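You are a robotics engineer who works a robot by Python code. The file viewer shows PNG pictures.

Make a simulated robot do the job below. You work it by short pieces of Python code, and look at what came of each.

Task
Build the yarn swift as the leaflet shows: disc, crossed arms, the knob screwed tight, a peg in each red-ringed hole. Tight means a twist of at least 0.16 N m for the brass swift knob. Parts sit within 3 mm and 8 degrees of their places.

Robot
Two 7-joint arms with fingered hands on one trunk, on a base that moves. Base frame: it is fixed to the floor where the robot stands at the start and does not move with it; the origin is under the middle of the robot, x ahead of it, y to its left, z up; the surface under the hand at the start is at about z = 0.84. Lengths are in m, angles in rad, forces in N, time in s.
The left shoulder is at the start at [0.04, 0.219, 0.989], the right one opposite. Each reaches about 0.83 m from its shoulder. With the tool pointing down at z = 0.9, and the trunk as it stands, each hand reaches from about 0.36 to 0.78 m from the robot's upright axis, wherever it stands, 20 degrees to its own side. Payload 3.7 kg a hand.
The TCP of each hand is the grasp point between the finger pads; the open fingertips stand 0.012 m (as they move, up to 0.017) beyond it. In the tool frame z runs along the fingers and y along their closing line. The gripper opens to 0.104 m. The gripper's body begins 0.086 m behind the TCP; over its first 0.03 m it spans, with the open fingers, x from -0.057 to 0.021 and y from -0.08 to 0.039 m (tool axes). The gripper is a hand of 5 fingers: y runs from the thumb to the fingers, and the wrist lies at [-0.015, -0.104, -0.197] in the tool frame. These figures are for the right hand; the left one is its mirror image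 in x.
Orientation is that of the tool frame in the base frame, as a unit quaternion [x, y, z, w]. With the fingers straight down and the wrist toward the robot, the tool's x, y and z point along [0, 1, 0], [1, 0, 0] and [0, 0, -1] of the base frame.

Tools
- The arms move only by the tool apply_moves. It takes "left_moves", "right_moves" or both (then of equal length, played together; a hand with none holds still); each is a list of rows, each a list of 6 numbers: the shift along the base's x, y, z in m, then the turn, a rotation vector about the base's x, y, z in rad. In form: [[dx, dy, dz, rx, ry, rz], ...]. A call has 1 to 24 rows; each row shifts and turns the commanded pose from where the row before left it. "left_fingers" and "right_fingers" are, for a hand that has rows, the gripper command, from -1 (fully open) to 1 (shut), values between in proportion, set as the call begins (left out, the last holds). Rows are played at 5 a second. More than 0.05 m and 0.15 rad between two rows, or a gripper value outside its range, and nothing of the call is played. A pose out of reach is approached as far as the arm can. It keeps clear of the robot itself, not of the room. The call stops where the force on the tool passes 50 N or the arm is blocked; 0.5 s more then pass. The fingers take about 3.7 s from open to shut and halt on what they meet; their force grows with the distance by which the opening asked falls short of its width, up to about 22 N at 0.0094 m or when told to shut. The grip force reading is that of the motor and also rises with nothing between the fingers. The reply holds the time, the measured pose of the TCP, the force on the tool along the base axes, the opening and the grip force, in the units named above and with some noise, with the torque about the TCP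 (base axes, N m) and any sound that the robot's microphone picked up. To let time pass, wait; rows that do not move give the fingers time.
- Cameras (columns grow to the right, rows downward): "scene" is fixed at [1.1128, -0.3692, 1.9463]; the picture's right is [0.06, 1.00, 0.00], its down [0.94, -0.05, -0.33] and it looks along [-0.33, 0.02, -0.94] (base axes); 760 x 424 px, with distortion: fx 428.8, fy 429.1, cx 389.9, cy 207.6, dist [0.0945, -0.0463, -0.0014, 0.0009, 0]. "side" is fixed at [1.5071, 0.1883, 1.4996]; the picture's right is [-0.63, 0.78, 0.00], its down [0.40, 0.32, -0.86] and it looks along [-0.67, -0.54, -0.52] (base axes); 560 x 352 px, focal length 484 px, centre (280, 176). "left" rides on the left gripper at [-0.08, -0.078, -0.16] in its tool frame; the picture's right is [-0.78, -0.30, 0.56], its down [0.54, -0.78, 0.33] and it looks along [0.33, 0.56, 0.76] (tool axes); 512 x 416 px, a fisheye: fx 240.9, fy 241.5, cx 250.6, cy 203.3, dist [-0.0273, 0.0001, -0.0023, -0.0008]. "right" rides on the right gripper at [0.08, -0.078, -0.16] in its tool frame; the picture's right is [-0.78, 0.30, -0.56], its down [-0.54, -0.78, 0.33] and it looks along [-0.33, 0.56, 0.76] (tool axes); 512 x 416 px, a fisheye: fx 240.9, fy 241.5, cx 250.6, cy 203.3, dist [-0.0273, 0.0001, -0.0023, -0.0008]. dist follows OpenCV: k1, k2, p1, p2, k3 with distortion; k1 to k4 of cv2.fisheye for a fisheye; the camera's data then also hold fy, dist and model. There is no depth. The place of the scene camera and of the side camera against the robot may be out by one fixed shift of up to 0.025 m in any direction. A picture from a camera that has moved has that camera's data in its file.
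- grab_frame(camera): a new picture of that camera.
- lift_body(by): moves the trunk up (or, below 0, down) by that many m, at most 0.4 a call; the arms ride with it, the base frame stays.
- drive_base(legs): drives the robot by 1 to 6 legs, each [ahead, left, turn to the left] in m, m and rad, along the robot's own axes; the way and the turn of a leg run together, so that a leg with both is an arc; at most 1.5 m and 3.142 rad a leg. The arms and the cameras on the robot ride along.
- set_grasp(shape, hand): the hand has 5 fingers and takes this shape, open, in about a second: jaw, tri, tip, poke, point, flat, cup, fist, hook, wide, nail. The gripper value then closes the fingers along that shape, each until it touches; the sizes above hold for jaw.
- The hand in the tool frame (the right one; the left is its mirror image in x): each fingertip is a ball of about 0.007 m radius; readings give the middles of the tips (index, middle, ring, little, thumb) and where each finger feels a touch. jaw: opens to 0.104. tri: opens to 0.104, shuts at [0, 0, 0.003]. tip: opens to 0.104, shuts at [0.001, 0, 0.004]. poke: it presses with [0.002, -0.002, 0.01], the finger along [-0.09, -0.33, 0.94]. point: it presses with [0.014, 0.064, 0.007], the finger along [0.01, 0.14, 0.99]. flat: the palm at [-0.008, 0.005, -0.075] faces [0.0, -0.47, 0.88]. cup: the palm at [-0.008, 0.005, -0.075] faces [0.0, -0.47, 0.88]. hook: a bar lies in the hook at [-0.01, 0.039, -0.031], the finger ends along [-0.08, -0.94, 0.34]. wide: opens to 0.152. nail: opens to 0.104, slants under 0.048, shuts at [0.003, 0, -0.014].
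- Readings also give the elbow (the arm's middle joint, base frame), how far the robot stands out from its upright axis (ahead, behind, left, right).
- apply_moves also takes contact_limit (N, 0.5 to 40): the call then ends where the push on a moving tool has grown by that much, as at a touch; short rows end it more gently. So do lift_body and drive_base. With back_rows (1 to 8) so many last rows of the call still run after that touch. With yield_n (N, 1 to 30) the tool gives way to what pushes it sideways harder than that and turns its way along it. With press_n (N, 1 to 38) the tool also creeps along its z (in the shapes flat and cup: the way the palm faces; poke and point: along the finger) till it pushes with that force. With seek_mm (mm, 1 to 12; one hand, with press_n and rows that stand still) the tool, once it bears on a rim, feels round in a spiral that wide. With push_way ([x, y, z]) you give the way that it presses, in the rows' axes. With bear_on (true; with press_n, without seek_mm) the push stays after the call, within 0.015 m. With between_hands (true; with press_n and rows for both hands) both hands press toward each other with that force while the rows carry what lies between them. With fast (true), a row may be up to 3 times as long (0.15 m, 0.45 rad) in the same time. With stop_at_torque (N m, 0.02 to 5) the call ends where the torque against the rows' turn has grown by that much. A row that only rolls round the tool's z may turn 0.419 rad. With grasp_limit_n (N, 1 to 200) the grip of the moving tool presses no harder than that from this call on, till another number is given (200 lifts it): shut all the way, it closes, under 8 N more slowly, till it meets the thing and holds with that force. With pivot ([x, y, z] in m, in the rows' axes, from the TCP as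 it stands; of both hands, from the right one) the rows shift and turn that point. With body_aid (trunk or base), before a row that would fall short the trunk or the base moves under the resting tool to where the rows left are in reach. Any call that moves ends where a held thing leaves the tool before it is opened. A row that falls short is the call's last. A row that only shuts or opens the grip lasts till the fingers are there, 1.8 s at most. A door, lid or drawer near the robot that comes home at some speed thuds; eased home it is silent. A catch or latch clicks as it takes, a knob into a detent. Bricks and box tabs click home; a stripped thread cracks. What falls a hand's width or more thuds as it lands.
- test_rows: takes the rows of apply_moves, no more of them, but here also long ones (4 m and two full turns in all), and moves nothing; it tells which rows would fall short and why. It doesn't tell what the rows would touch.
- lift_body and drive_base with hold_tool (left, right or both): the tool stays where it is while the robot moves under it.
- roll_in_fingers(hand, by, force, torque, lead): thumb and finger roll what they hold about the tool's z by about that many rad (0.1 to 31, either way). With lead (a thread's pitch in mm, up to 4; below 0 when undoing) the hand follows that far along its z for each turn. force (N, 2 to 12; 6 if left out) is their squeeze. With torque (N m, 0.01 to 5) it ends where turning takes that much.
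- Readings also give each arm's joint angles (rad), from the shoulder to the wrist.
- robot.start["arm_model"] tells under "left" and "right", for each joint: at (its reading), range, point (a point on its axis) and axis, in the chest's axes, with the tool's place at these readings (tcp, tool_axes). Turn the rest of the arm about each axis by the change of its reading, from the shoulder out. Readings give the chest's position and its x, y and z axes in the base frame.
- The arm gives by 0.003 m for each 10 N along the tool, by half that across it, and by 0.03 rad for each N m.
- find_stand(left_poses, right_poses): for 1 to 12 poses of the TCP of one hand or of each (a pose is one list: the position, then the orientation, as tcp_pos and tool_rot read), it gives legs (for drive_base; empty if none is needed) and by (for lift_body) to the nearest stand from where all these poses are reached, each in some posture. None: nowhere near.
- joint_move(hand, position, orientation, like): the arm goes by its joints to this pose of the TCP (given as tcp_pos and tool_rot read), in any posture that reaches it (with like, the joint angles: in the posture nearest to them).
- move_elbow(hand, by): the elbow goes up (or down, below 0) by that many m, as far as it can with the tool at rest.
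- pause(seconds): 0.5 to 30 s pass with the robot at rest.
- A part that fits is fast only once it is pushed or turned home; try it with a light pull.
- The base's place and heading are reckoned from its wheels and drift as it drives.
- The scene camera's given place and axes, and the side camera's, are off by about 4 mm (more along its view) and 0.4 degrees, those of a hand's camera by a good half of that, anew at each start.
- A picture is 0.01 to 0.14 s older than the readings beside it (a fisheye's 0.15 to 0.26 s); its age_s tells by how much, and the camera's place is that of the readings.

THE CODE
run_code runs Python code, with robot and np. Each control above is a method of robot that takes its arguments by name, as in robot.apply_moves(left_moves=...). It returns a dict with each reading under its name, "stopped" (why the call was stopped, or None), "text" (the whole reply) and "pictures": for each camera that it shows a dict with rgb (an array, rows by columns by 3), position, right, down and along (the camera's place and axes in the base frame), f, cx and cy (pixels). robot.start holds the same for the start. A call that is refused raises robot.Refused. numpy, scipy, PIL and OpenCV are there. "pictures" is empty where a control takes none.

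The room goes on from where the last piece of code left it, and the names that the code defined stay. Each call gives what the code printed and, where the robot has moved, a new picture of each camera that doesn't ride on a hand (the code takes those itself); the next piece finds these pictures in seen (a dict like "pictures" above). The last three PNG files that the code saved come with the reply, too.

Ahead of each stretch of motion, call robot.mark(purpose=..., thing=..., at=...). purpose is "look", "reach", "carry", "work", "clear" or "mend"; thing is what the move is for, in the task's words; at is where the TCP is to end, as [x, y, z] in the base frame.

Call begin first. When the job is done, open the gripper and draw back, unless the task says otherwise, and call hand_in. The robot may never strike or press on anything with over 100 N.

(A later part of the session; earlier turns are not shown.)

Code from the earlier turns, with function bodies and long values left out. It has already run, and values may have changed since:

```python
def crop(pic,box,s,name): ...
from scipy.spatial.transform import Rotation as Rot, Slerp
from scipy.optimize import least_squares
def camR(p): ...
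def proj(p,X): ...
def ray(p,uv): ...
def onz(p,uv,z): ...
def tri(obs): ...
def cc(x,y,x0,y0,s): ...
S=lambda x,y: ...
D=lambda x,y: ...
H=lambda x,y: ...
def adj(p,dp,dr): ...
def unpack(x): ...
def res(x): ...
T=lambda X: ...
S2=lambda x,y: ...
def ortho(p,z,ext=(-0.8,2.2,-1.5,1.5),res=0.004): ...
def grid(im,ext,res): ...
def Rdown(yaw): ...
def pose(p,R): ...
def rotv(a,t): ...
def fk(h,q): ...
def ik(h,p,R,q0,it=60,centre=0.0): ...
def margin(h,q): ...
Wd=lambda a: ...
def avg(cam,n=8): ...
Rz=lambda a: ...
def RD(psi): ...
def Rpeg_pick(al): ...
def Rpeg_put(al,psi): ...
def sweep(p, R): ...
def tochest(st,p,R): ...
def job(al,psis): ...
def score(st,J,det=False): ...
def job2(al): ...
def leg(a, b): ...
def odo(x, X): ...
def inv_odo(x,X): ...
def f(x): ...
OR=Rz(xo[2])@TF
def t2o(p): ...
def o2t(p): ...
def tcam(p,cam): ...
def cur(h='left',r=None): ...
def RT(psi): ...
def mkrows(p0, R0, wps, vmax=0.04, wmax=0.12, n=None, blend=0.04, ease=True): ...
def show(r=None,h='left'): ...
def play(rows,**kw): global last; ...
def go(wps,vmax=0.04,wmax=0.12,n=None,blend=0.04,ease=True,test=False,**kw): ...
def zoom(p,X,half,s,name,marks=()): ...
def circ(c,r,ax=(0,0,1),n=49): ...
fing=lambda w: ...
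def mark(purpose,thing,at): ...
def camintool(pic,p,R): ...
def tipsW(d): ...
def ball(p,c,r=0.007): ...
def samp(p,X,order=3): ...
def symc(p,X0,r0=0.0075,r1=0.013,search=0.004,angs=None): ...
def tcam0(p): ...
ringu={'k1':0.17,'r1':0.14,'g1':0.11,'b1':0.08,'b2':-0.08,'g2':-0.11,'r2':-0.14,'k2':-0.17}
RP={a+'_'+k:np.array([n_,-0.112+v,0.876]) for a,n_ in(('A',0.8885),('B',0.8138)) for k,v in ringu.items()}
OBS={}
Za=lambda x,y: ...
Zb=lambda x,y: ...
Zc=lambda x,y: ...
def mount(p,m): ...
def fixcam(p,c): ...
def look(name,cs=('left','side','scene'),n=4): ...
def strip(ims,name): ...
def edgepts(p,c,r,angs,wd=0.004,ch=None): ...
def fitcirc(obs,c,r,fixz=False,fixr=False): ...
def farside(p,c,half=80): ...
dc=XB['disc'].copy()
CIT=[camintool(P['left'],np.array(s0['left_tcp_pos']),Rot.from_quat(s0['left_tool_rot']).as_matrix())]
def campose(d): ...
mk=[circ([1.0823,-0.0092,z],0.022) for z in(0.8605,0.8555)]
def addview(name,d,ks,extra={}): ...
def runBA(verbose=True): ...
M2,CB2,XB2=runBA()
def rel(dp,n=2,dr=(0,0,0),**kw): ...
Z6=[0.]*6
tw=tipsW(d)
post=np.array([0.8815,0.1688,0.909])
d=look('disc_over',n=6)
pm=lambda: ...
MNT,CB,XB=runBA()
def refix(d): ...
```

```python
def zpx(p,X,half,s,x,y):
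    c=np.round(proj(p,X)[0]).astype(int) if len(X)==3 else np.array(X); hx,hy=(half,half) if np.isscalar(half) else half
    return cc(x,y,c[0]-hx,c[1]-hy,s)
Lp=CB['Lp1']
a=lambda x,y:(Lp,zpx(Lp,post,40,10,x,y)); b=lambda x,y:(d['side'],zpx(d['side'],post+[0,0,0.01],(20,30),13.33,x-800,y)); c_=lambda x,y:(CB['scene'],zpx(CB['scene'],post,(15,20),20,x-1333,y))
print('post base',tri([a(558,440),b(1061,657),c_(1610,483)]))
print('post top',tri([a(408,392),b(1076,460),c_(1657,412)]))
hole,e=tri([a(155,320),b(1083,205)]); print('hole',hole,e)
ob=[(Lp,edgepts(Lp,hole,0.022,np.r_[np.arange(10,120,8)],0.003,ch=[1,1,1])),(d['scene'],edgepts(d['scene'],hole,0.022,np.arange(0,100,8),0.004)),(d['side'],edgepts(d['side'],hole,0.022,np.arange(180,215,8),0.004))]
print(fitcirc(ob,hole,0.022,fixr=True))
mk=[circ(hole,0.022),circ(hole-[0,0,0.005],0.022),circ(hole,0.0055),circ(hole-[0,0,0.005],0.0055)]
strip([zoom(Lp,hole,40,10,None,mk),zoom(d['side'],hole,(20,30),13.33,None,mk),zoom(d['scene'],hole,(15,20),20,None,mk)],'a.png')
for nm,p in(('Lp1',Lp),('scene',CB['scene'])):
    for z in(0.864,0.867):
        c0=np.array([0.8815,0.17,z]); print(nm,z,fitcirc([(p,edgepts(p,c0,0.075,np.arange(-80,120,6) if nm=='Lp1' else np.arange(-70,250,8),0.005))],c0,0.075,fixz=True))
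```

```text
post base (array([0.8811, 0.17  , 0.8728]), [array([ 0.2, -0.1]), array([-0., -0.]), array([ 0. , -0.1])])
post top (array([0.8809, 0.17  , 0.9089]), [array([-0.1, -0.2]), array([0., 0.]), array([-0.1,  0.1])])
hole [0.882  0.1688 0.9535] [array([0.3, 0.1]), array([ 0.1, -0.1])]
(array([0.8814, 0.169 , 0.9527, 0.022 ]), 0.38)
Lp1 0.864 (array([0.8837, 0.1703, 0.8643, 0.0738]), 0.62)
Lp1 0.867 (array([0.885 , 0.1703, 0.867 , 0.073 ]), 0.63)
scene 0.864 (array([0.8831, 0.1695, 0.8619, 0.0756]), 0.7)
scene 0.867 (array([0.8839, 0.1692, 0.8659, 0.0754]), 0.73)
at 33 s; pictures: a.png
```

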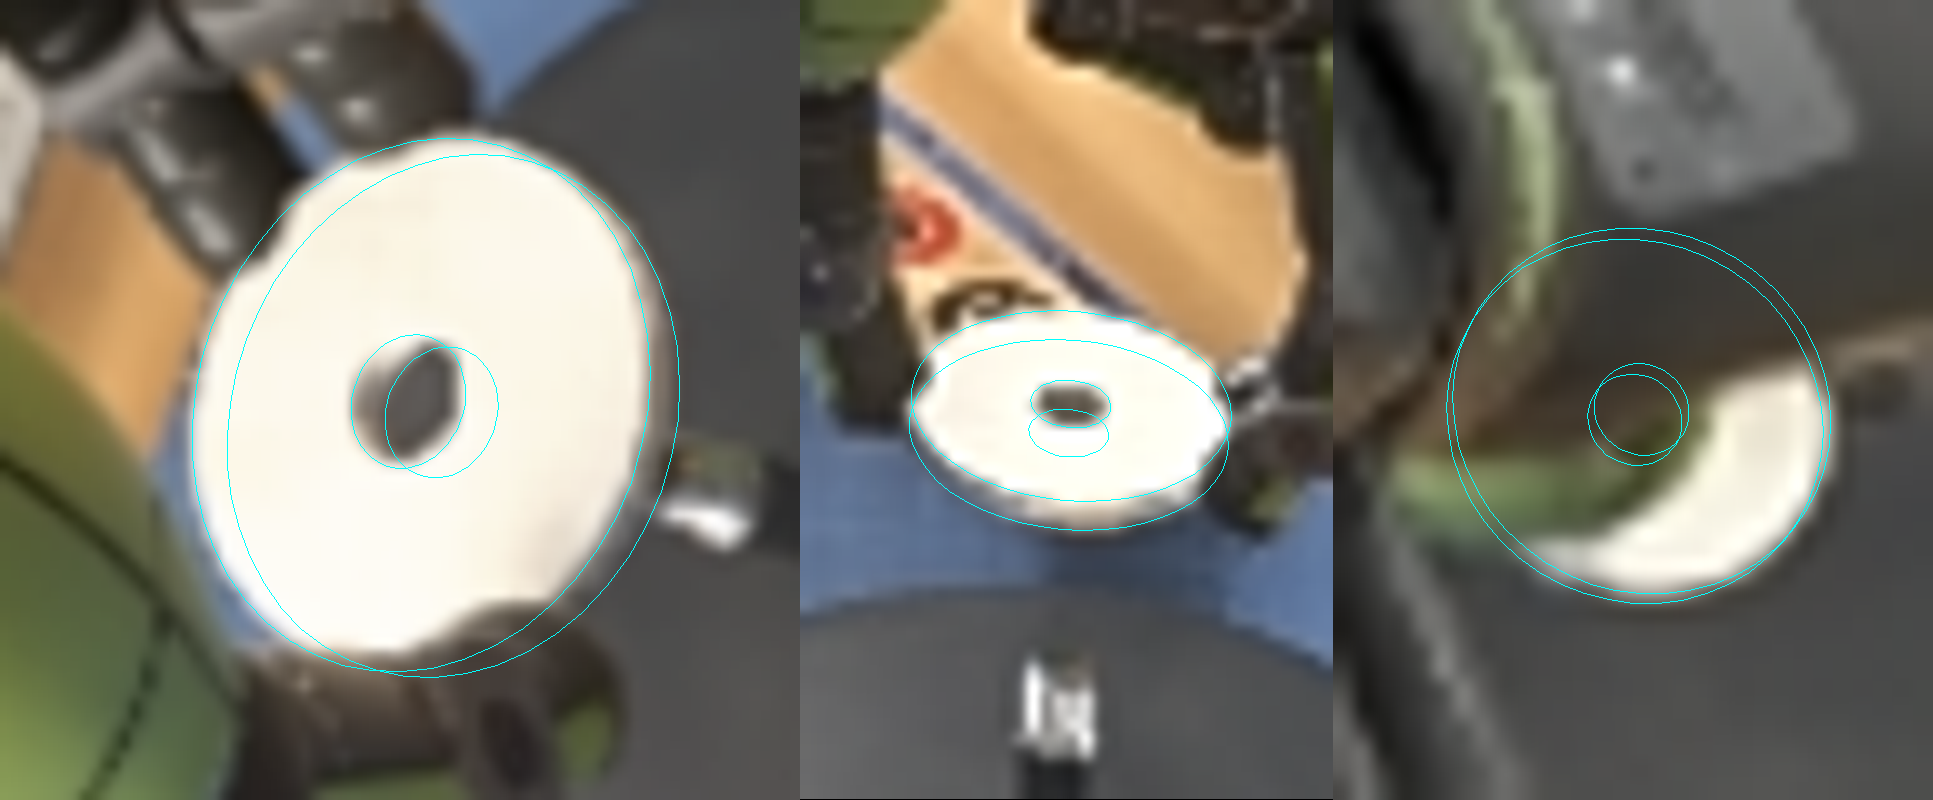

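```python
post=np.array([0.881,0.170,0.909])
hole_c=camR(Lp)@(np.array([0.8817,0.169,0.9532])-Lp['position'])
rel([-0.0007,0.001,-0.037],4)
d=look('disc_near',n=4); CIT.append(camintool(d['raw_left'],*d['pose'])); print(CIT[-1][0])
def localise(d,ks,X=None,rot=0.0006,verbose=True):
    X=X or XB; p=d['left']; uvs=[]
    for it in range(2):
        uvs=np.array([symc(p,X[k],0.008,0.0135)[1] for k in ks]); Xs=np.array([X[k] for k in ks])
        f=lambda x:np.r_[((proj(adj(d['left'],x[:3],x[3:]),Xs)-uvs)/0.15).ravel(),x[:3]/0.0012,x[3:]/rot]
        s=least_squares(f,np.zeros(6),loss='soft_l1',x_scale=0.001); p=adj(d['left'],s.x[:3],s.x[3:])
    if verbose: print('loc',np.round(s.x*1000,2),'res',np.round(np.abs(s.fun[:-6]).max()*0.15,2))
    d['L']=p; return p
R1s=['A_k1','A_r1','A_g1','A_b1','B_k1','B_r1','B_g1','B_b1']
Lp=localise(d,R1s); hole=Lp['position']+camR(Lp).T@hole_c; print('hole',hole)
mk=[circ(hole,0.022),circ(hole-[0,0,0.005],0.022),circ(hole,0.0055)]+pm()
strip([zoom(Lp,hole,40,10,None,mk),zoom(d['side'],hole,(20,30),13.33,None,mk),zoom(d['scene'],hole,(15,20),20,None,mk)],'a.png')
```

```text
t 34.2 stop None | pos [0.881  0.1693 0.9177] z [ 0.001  -0.0017 -1.    ] y [-0.7088  0.7055 -0.0019]
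  F [-0.433   1.1236 -0.4   ] M [-0.0124  0.0068  0.04  ] w 0.0353 gf 7.7 tri q [1.485, 0.866, -1.709, 1.475, 1.496, -0.719, 0.063] elbow [ 1.1544 -0.1123  1.1766]
  tips [[-0.0087, 0.0249, 0.0036], [0.0084, 0.0234, 0.004], [0.0253, -0.0038, -0.0656], [0.0372, -0.0047, -0.0714], [-0.0001, -0.0276, 0.0023]]
   left_touch: [[-0.0074, 0.0199, 0.0041], [0.0072, 0.0195, 0.0036], -, -, [0.0004, -0.022, 0.0027]] | left joints allow a turn about the tool's z of: [1.222, -2.793] | robot x, y, heading: [1.5402, -0.2778, 2.652] | chest position: [1.535, -0.2807, 1.1982]
[-0.0811 -0.0778 -0.1596]
loc [-0.3  -2.84  2.38 -0.2   0.09 -0.05] res 2.23
hole [0.8816 0.1679 0.9191]
at 34 s; pictures: scene, side, a.png
```

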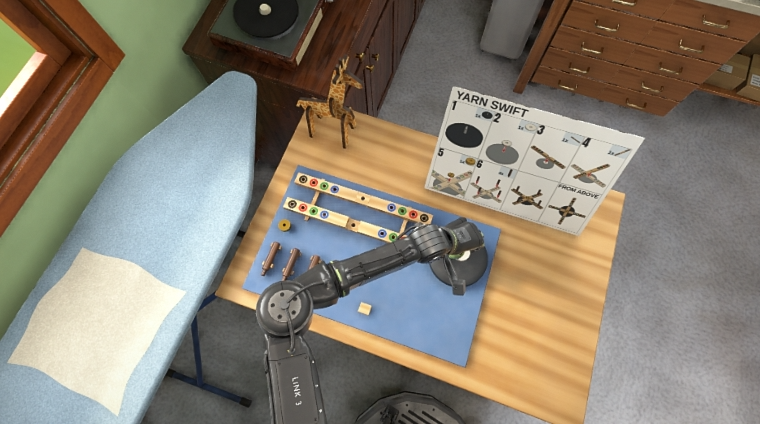

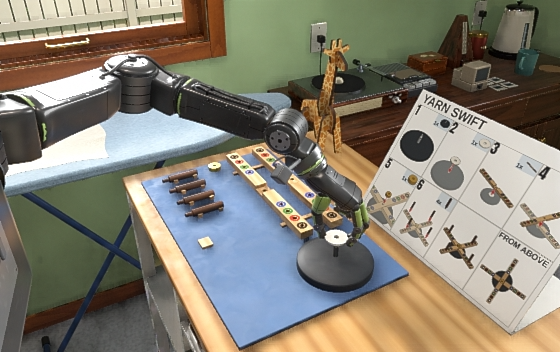

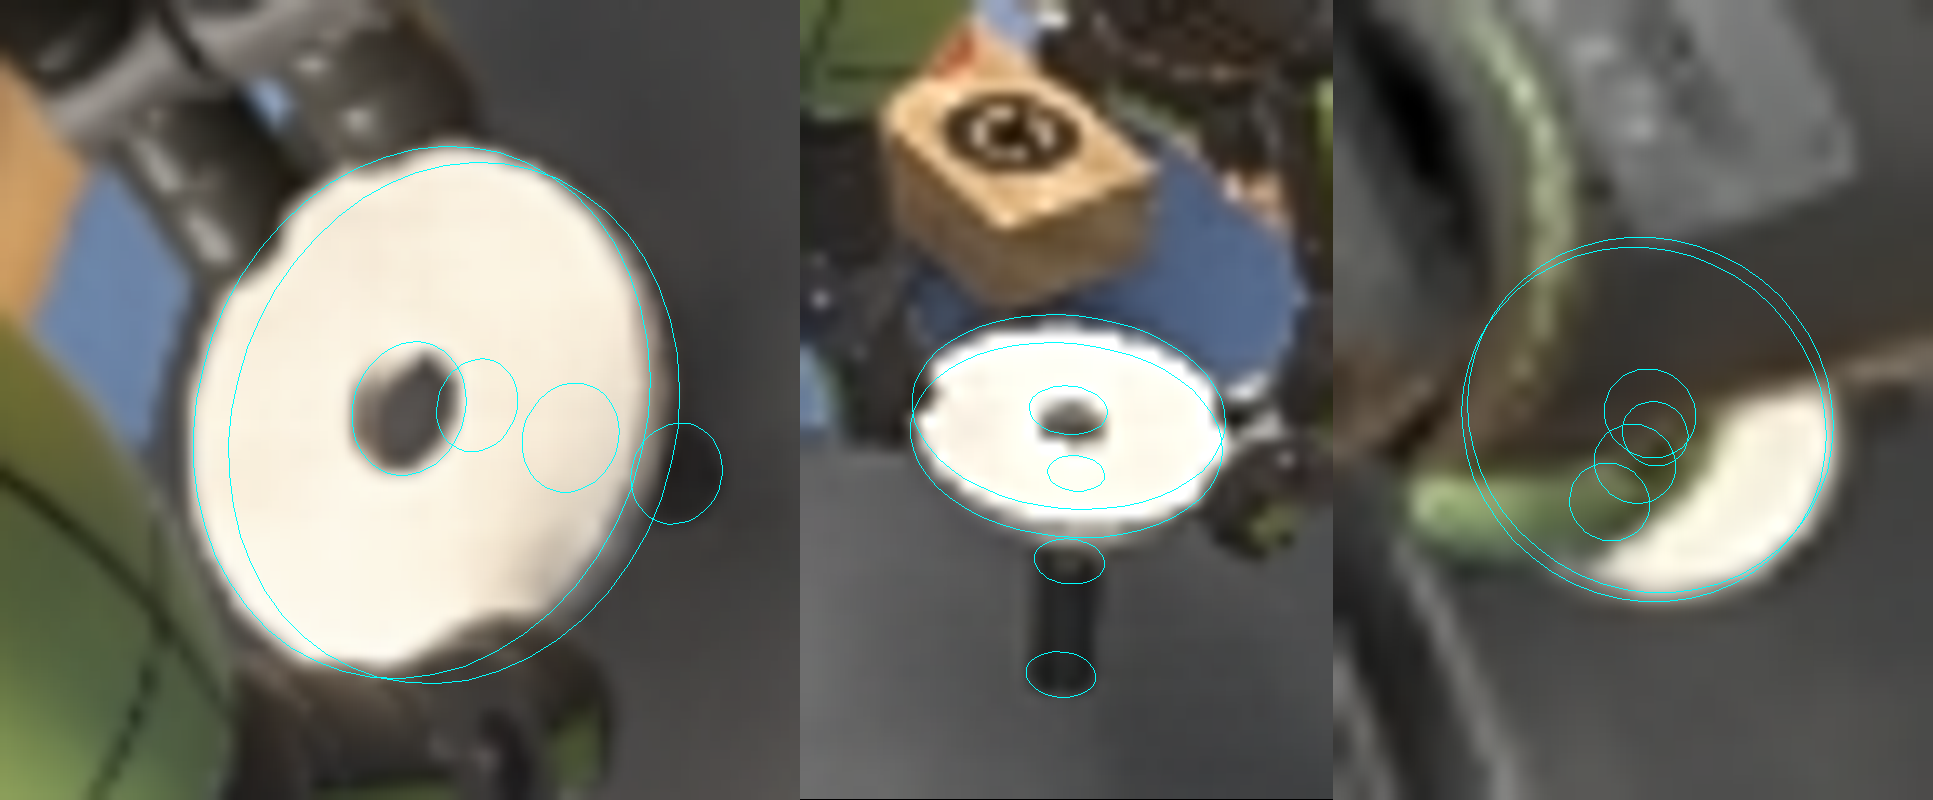

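```python
rows=[[float(v) for v in np.r_[OR@np.array(dp),0,0,0]] for dp in [[-0.0003,0.0009,-0.002]]+[[0,0,-0.0045]]*8]
play(rows,contact_limit=3.0)
d=look('disc_down',n=4)
X=[*post[:2],0.885]
strip([zoom(d['left'],X,40,10,None),zoom(d['side'],X,(30,30),13.33,None,pm())],'a.png')
```

```text
t 36.7 stop stopped in row 9 (left hand): the force on the tool changed by as much as was asked; the commanded pose now lies on the row's line, as far along as the tool got | pos [0.8813 0.1697 0.8834] z [ 0.0027 -0.0007 -1.    ] y [-0.7087  0.7055 -0.0024]
  F [0.9996 0.5009 0.    ] M [ 0.014 -0.048  0.01 ] w 0.0354 gf 7.9 tri q [1.415, 0.843, -1.71, 1.436, 1.464, -0.66, 0.056] elbow [ 1.1544 -0.1063  1.16  ]
  tips [[-0.0087, 0.0249, 0.0036], [0.0084, 0.0234, 0.004], [0.0253, -0.0038, -0.0656], [0.0372, -0.0047, -0.0714], [-0.0008, -0.028, 0.0028]]
   left_touch: [[-0.0075, 0.02, 0.0049], [0.0065, 0.0194, 0.0044], -, -, [0.0, -0.0223, 0.0028]] | left joints allow a turn about the tool's z of: [1.222, -2.618] | robot x, y, heading: [1.5402, -0.2778, 2.652] | chest position: [1.5351, -0.2807, 1.1982] | stopped in row 9 (left hand): the force on the tool changed by as much as was asked; the commanded pose now lies on the row's line, as far along as the tool got
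at 37 s; pictures: scene, side, a.png
```

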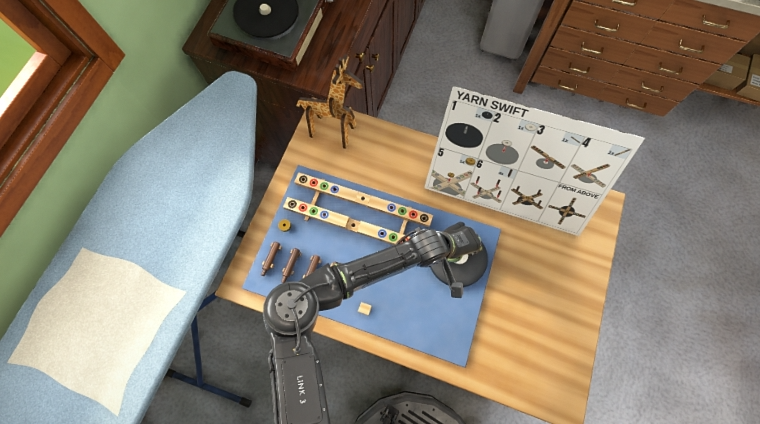

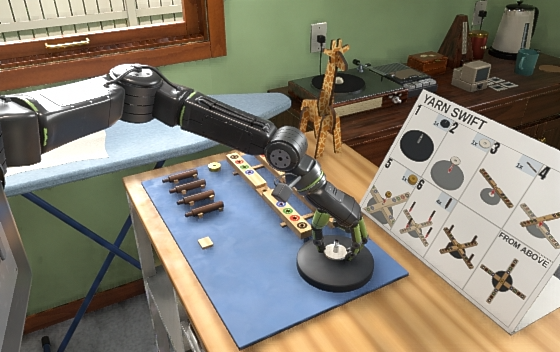

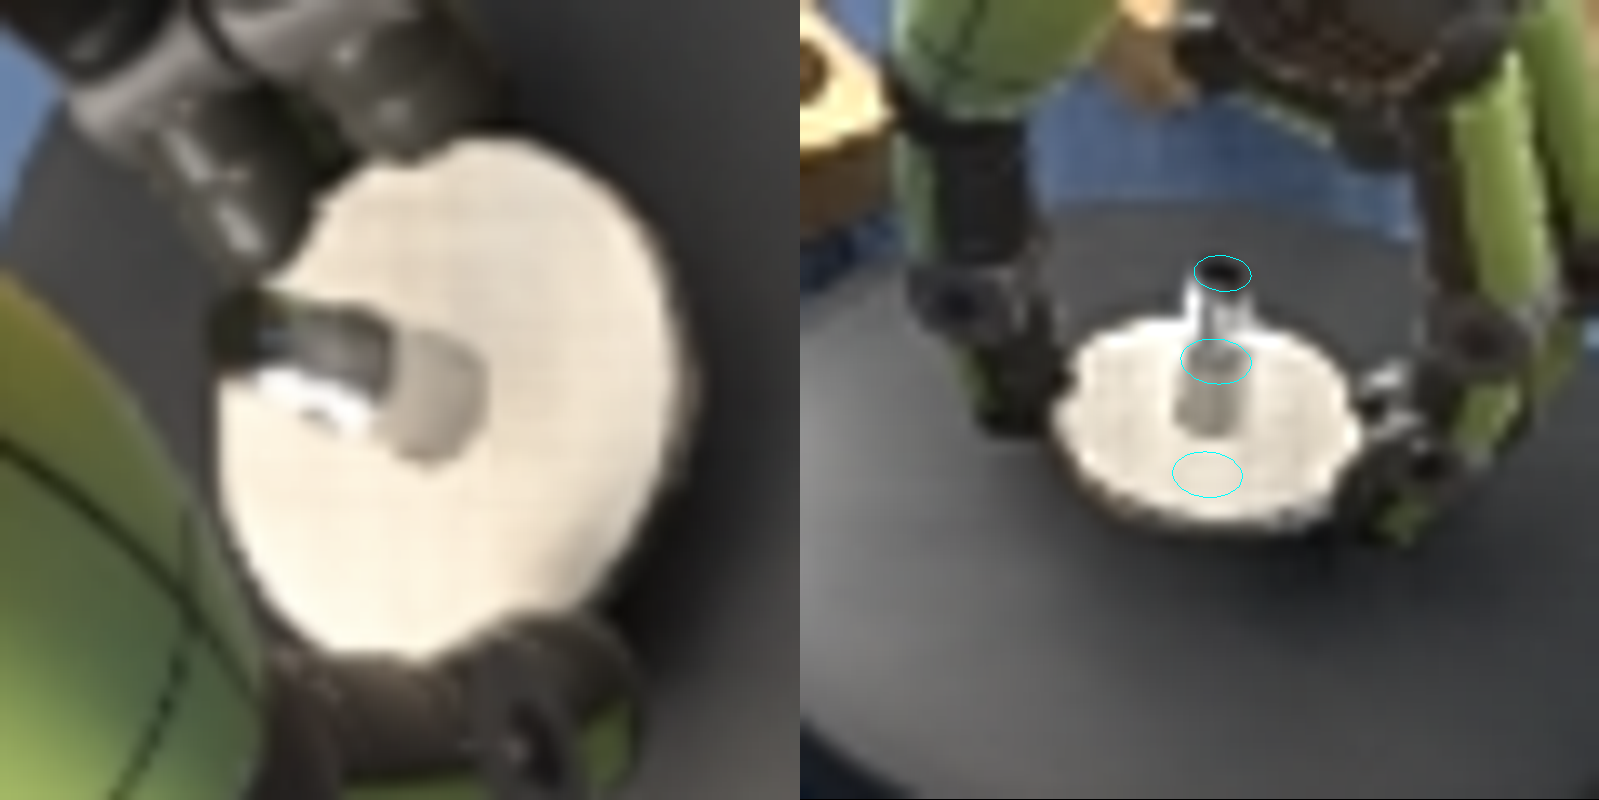

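```python
mark('clear','disc',[*post[:2],0.945])
play([Z6],left_fingers=fing(0.05))
Ac=np.mean([XB[k] for k in RP if k[0]=='A'],0); Bc=np.mean([XB[k] for k in RP if k[0]=='B'],0); print(Ac,Bc)
mark('reach','lower arm (notch up)',[Ac[0],Ac[1],0.865])
go([([*post[:2],0.955],RT(-45)),([Ac[0],Ac[1]+0.01,0.945],RT(0)),([Ac[0],Ac[1],0.895],RT(0))],vmax=0.038,blend=0.025)
d=look('A_hi',n=4); CIT.append(camintool(d['raw_left'],*d['pose'])); print(CIT[-1][0])
zoom(d['left'],(256,208),(256,208),2.5,'a.png',list(XB.values())+pm())
strip([zoom(d['left'],X,30,12,None,[circ([*post[:2],0.877],0.022)]),zoom(d['side'],X,(30,30),12,None,[circ([*post[:2],0.877],0.022)])],'b.png')
```

```text
t 38.0 stop None | pos [0.8812 0.1695 0.8834] z [ 0.001  -0.0017 -1.    ] y [-0.7088  0.7055 -0.0019]
  F [ 0.5922 -0.2435 -0.3   ] M [ 0.0012  0.0316 -0.01  ] w 0.0504 gf 0.0 tri q [1.415, 0.843, -1.71, 1.436, 1.463, -0.658, 0.058] elbow [ 1.1544 -0.1063  1.16  ]
  tips [[-0.009, 0.0316, 0.0046], [0.0092, 0.0321, 0.0043], [0.0247, -0.0069, -0.0598], [0.0359, -0.0081, -0.0624], [0.0, -0.0335, 0.003]]
   left_mean force: [0.1, -0.06, 0.34] | left joints allow a turn about the tool's z of: [1.222, -2.618] | robot x, y, heading: [1.5402, -0.2778, 2.652] | chest position: [1.5351, -0.2807, 1.1982]
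[ 0.8881 -0.112   0.8733] [ 0.8132 -0.1121  0.8733]
t 41.7 stop None | pos [ 0.8887 -0.1121  0.8956] z [-0.0004  0.0028 -1.    ] y [-1.      0.0019  0.0004]
  F [-0.0188 -1.36    0.    ] M [-0.0164 -0.0152 -0.03  ] w 0.0504 gf 0.2 tri q [1.431, 1.319, -1.74, 1.477, 1.22, -0.679, 0.571] elbow [ 1.2607 -0.2083  1.1821]
  tips [[-0.009, 0.0316, 0.0046], [0.0092, 0.0321, 0.0043], [0.0248, -0.0072, -0.0558], [0.0362, -0.0081, -0.0622], [0.0, -0.0335, 0.003]]
   left joints allow a turn about the tool's z of: [1.396, -2.269] | robot x, y, heading: [1.5402, -0.2778, 2.652] | chest position: [1.534, -0.2816, 1.1982]
[-0.0804 -0.0773 -0.1606]
a.png origin 0 0 scale 2.5
at 42 s; pictures: scene, side, a.png, b.png
```

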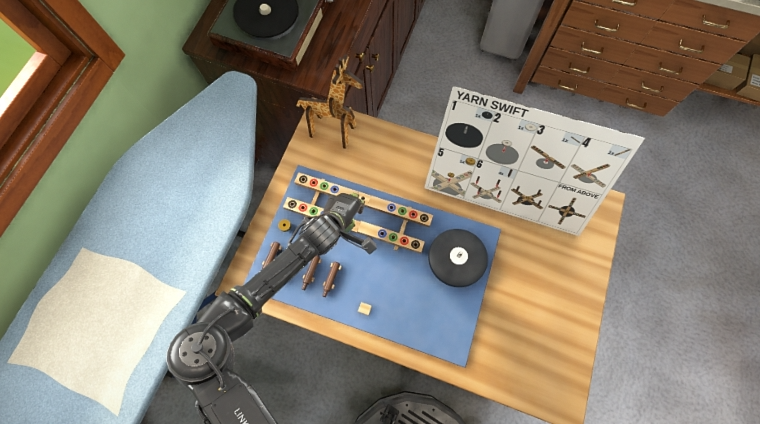

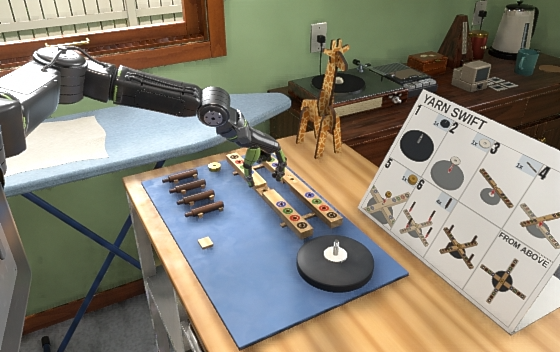

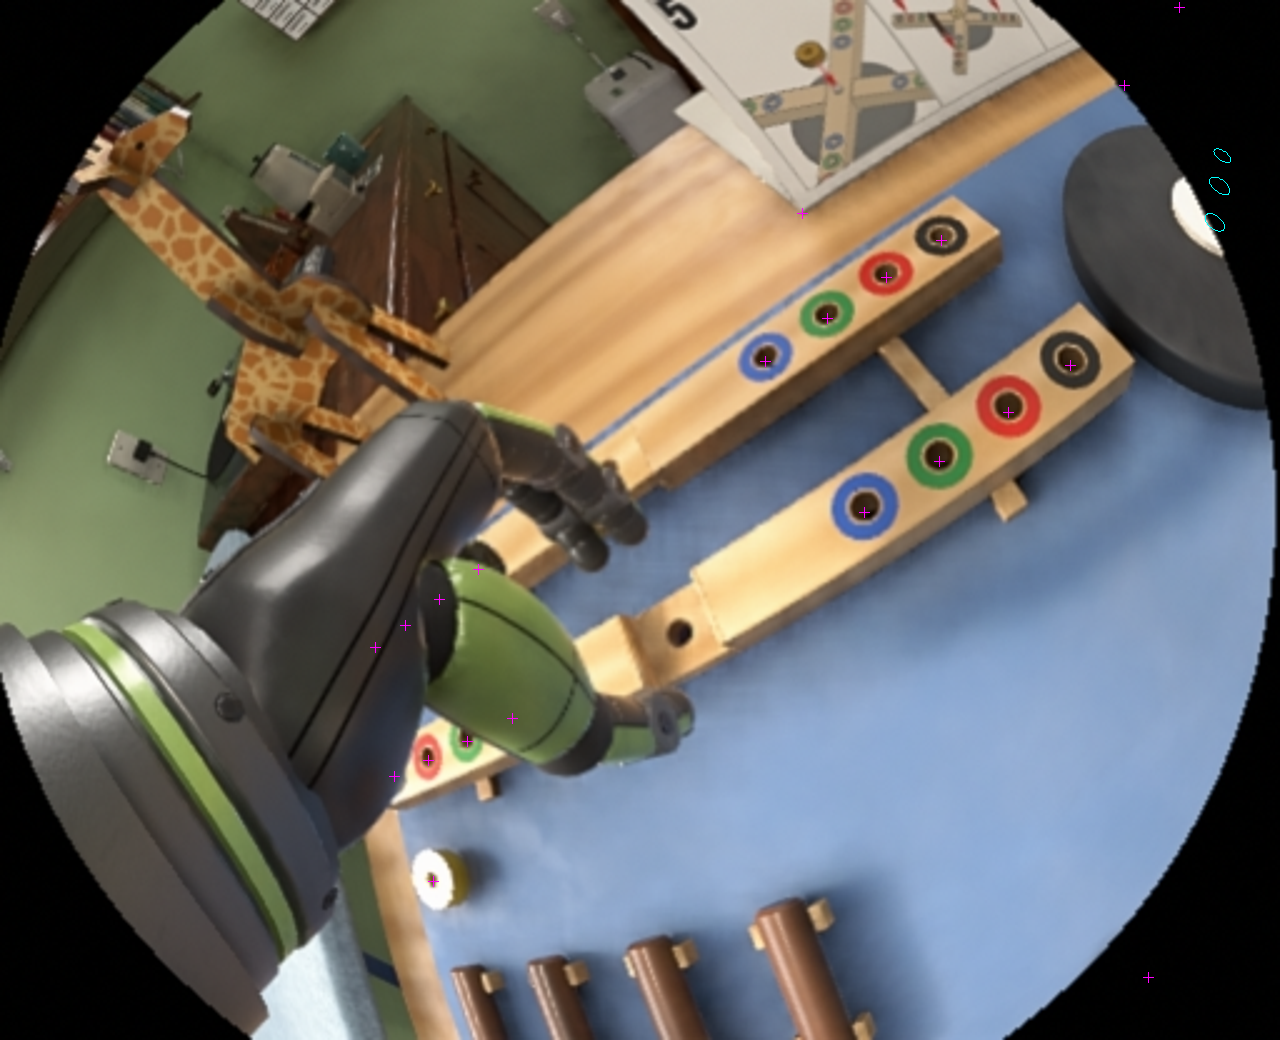

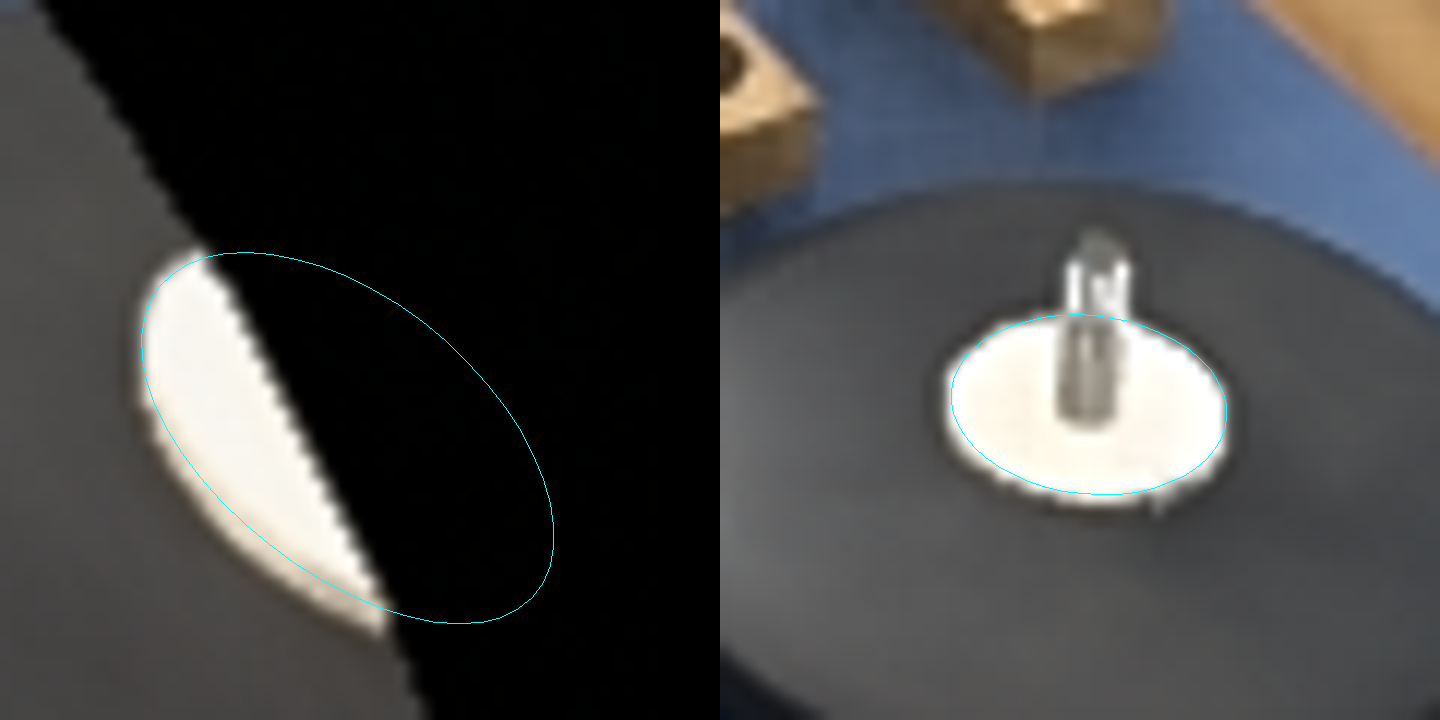

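```python
addview('LA1',d,R1s+['A_r2'],{'knob':H(432,879),'leafBL':H(803,209)})
MNT,CB,XB=runBA(); refix(d)
Ac=np.mean([XB[k] for k in RP if k[0]=='A'],0); Bc=np.mean([XB[k] for k in RP if k[0]=='B'],0); print(Ac,Bc,XB['knob'],XB['mat2'])
print(np.mean([a for a,b in CIT],0),np.std([a for a,b in CIT],0))
def toolfrom(Lc):
    # tool pose from a corrected hand-camera pose
    c=np.mean([a for a,b in CIT],0); M=Rot.from_matrix([b for a,b in CIT]).mean().as_matrix()
    c=c+M.T@MNT[:3]; M=M@Rot.from_rotvec(M.T@MNT[3:]).as_matrix().T
    R=camR(Lc).T@M; return Lc['position']-R@c,R
print('true tcp',toolfrom(CB['LA1'])[0])
def armmodel(c,R,up,h=0.016,w=0.015,nl=0.0155,hl=0.185):
    # c: centre of top face; R columns: along, across, up
    prof=[(-hl,0),(-nl,0),(-nl,-h/2),(nl,-h/2),(nl,0),(hl,0),(hl,-h),(-hl,-h),(-hl,0)] if up else [(-hl,0),(hl,0),(hl,-h),(nl,-h),(nl,-h/2),(-nl,-h/2),(-nl,-h),(-hl,-h),(-hl,0)]
    m=[np.array([[a,s*w,b] for a,b in prof]) for s in(-1,1)]+[np.array([[a,-w,b],[a,w,b]]) for a,b in prof[:-1]]
    m=[np.vstack([np.linspace(a,b,12) for a,b in zip(x,x[1:])]) for x in m]
    m+=[circ([0,0,-h/2 if up else 0],0.0055)]+[circ([v,0,0],0.005) for v in ringu.values()]
    return [x@R.T+c for x in m]
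RA=np.array([[0,1,0],[-1,0,0],[0,0,1.]]).T
mk=armmodel(Ac,RA,True)+armmodel(Bc,RA,False)
zoom(CB['LA1'],(270,225),(50,60),11,'a.png',mk); zoom(CB['LA1'],(270,225),(50,60),11,'b.png');zoom(CB['LA1'],(400,135),(65,65),10,'c.png',mk)
```

```text
A_k1 [-1.6  1.7] 8.9 ; A_r1 [-1.8  1.6] 13.3 ; A_g1 [-1.7  1.1] 7.6 ; A_b1 [-1.7  1.3] 19.8 ; B_k1 [-2.   1.8] 8.0 ; B_r1 [-2.1  1.4] 9.7 ; B_g1 [-2.2  1.4] 12.4 ; B_b1 [-2.  1.] 8.2 ; A_r2 [-2.  -0.4] 25.6 ; 
rms 0.501112353002948 mount [ 2.0979 -0.463   0.4722  0.116  -0.1435  2.7524] +- [0.6373 0.6047 1.1065 1.3725 1.1998 1.7837]
[-0.8676  2.4526 -1.9965 -2.0679 -0.1022 -0.3672  0.9964 -1.3239 -2.0189  1.2271  1.3377 -1.1783 -0.2561  3.431  -2.5261]
['L0', 'L1', 'Ld', 'L3', 'Ld2', 'Lp1', 'LA1']
[[ 0.35  0.15  0.31  0.13 -0.17 -0.1 ]
 [-0.35 -0.15 -0.43 -0.12  0.16  0.1 ]
 [-0.11  0.55 -0.85  0.01 -0.21 -0.2 ]
 [ 1.12 -0.05  0.5  -0.15 -0.12  0.23]
 [-0.36  0.53  2.22  0.04  0.28 -0.08]
 [-2.27 -0.37  0.02 -0.01  0.14 -0.07]
 [ 0.89 -0.65 -0.83  0.08 -0.03  0.13]]
[ 0.8877 -0.1117  0.8735] [ 0.8128 -0.1116  0.8735] [ 0.944  -0.2827  0.863 ] [1.1267 0.2565 0.8473]
[-0.0805 -0.0781 -0.1597] [0.0004 0.0006 0.0008]
true tcp [ 0.8889 -0.1128  0.8955]
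a.png origin 220 165 scale 11
b.png origin 220 165 scale 11
c.png origin 335 70 scale 10
at 42 s; pictures: a.png, b.png, c.png
```

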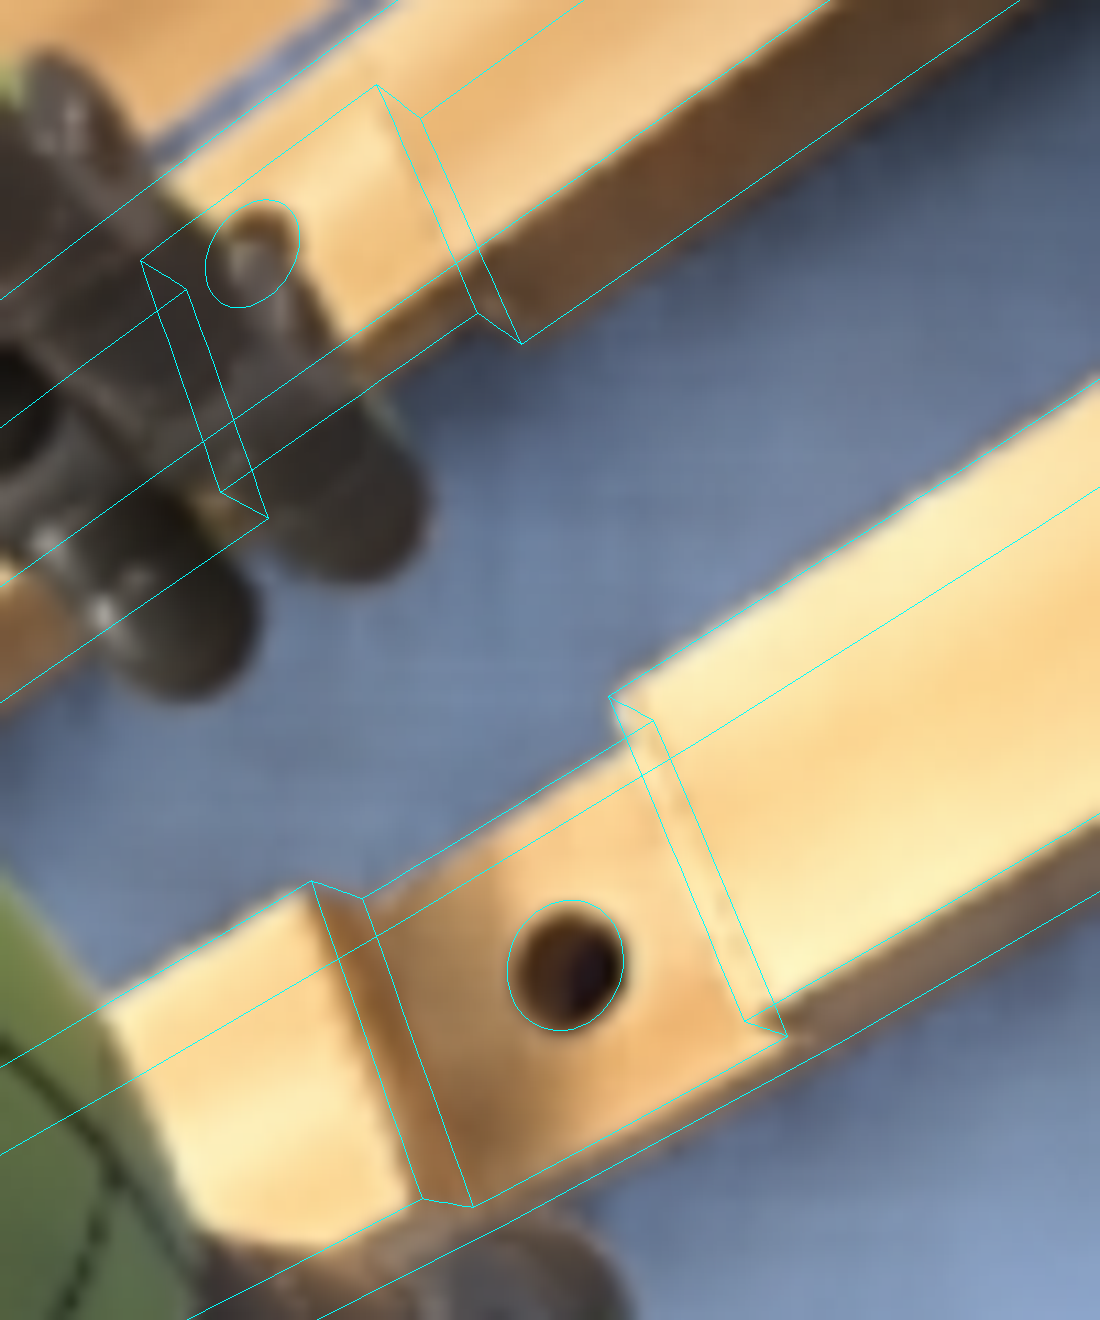

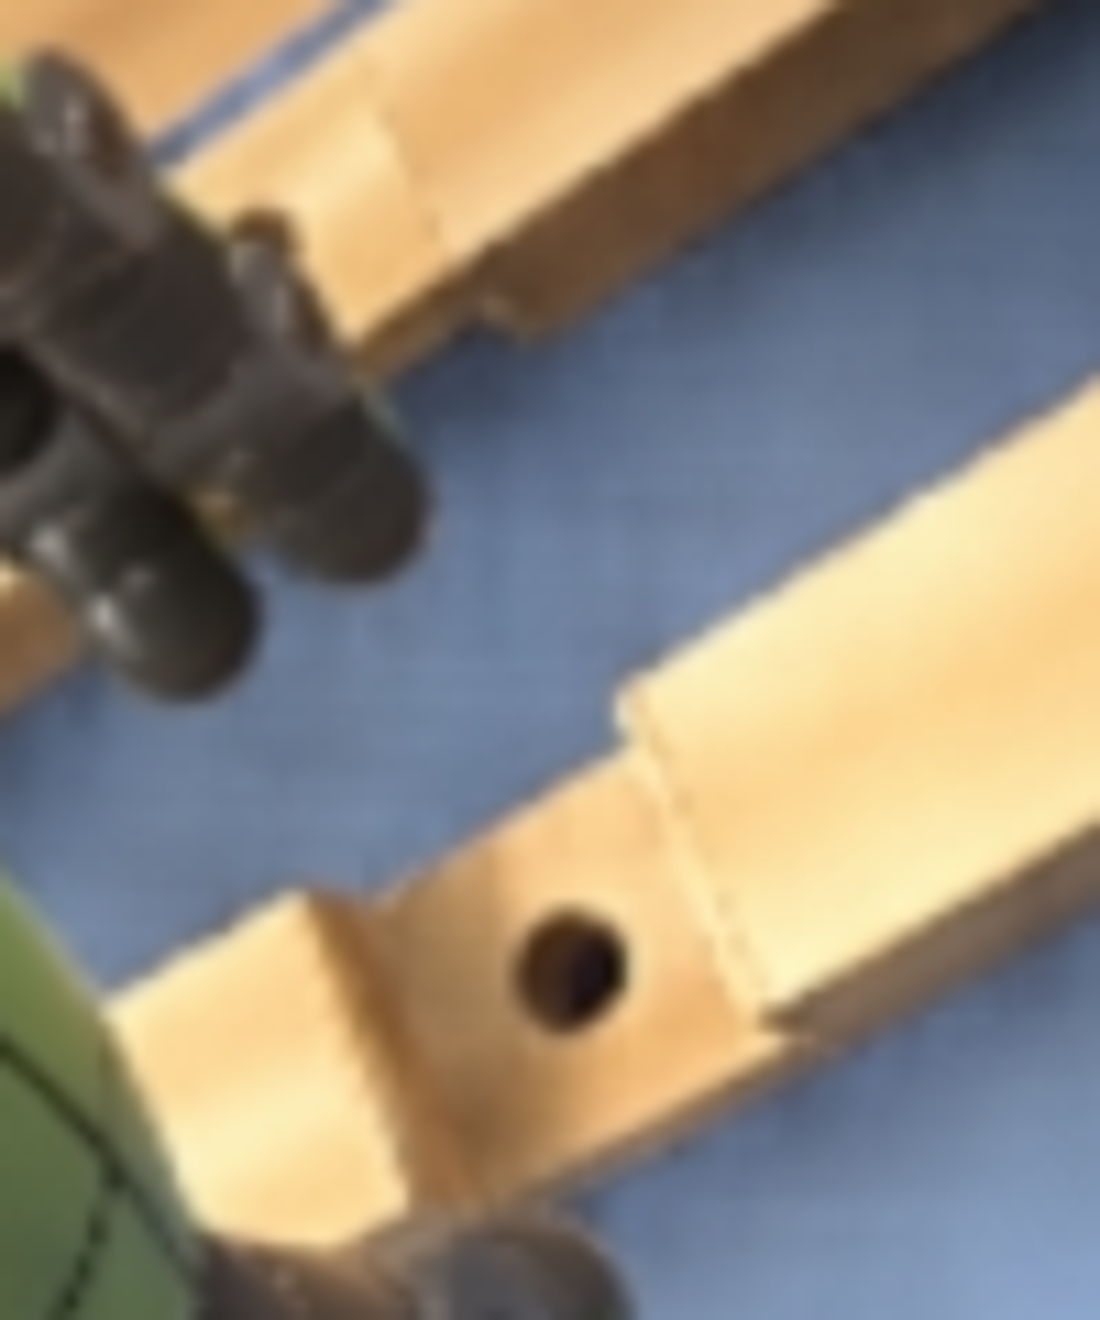

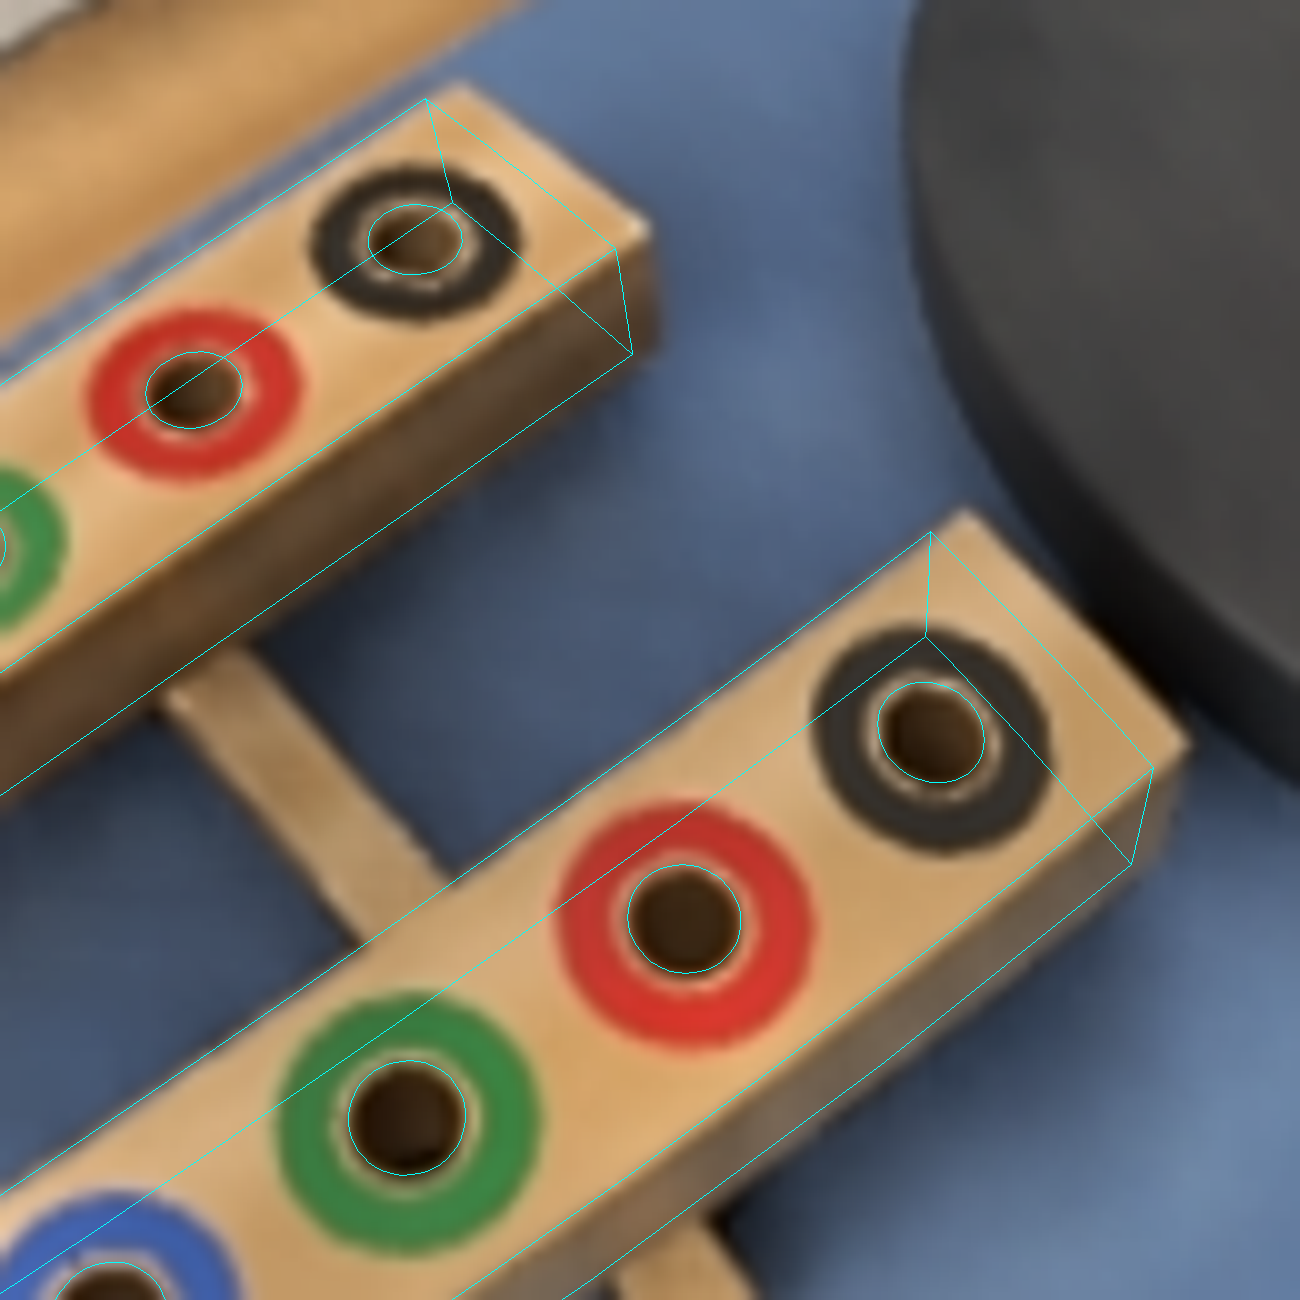

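```python
rel([-0.0016,0.001,-0.0317],4,left_fingers=fing(0.042))
play([Z6],left_fingers=1.0,grasp_limit_n=16)
d=look('A_grip',n=4); CIT.append(camintool(d['raw_left'],*d['pose']))
Lp=localise(d,['B_k1','B_r1','B_g1','B_b1']); print(toolfrom(Lp)[0])
for k in('A_k1','A_r1','A_g1','A_b1'): print(k,symc(Lp,XB[k],0.008,0.0135)[0]-XB[k])
zoom(Lp,(300,220),(150,110),4,'a.png')
```

```text
t 42.9 stop None | pos [ 0.8856 -0.1094  0.8643] z [-0.0004  0.0028 -1.    ] y [-1.      0.0019  0.0004]
  F [ 1.2242 -0.2669  0.    ] M [ 0.0152 -0.0164 -0.03  ] w 0.0425 gf 0.2 tri q [1.363, 1.279, -1.754, 1.429, 1.183, -0.604, 0.613] elbow [ 1.2546 -0.2032  1.1743]
  tips [[-0.008, 0.0274, 0.0044], [0.0082, 0.0282, 0.0041], [0.0243, -0.0064, -0.0554], [0.0368, -0.008, -0.0619], [0.0003, -0.0276, 0.0028]]
   left joints allow a turn about the tool's z of: [0.0, -2.269] | robot x, y, heading: [1.5402, -0.2778, 2.652] | chest position: [1.5339, -0.2815, 1.1982]
t 44.6 stop None | pos [ 0.8854 -0.1095  0.8641] z [-0.0004  0.0028 -1.    ] y [-1.      0.0019  0.0004]
  F [ 0.0281 -0.096  -0.1   ] M [-0.0056  0.0192  0.    ] w 0.0253 gf 16.1 tri q [1.363, 1.279, -1.754, 1.429, 1.183, -0.602, 0.613] elbow [ 1.2546 -0.2032  1.1743]
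  tips [[-0.0093, 0.0186, 0.0028], [0.0091, 0.0177, 0.0042], [0.0238, -0.0069, -0.0616], [0.0357, -0.0077, -0.0663], [-0.0004, -0.0225, 0.0032]]
   left_mean force: [0.16, 0.15, -0.04] | left_touch: [[-0.0095, 0.0129, 0.0033], [0.0094, 0.0128, 0.0037], -, -, [-0.0003, -0.0172, 0.0031]] | left joints allow a turn about the tool's z of: [0.0, -2.269] | robot x, y, heading: [1.5402, -0.2778, 2.652] | chest position: [1.5338, -0.2815, 1.1982]
loc [ 0.41 -1.02  0.33 -0.03 -0.    0.01] res 0.04
[ 0.8868 -0.1101  0.8648]
A_k1 [-0.0017  0.0001  0.    ]
A_r1 [-0.0015  0.0002  0.    ]
A_g1 [-0.0013  0.0002  0.    ]
A_b1 [-0.0011  0.0001  0.    ]
a.png origin 150 110 scale 4
at 45 s; pictures: scene, side, a.png
```

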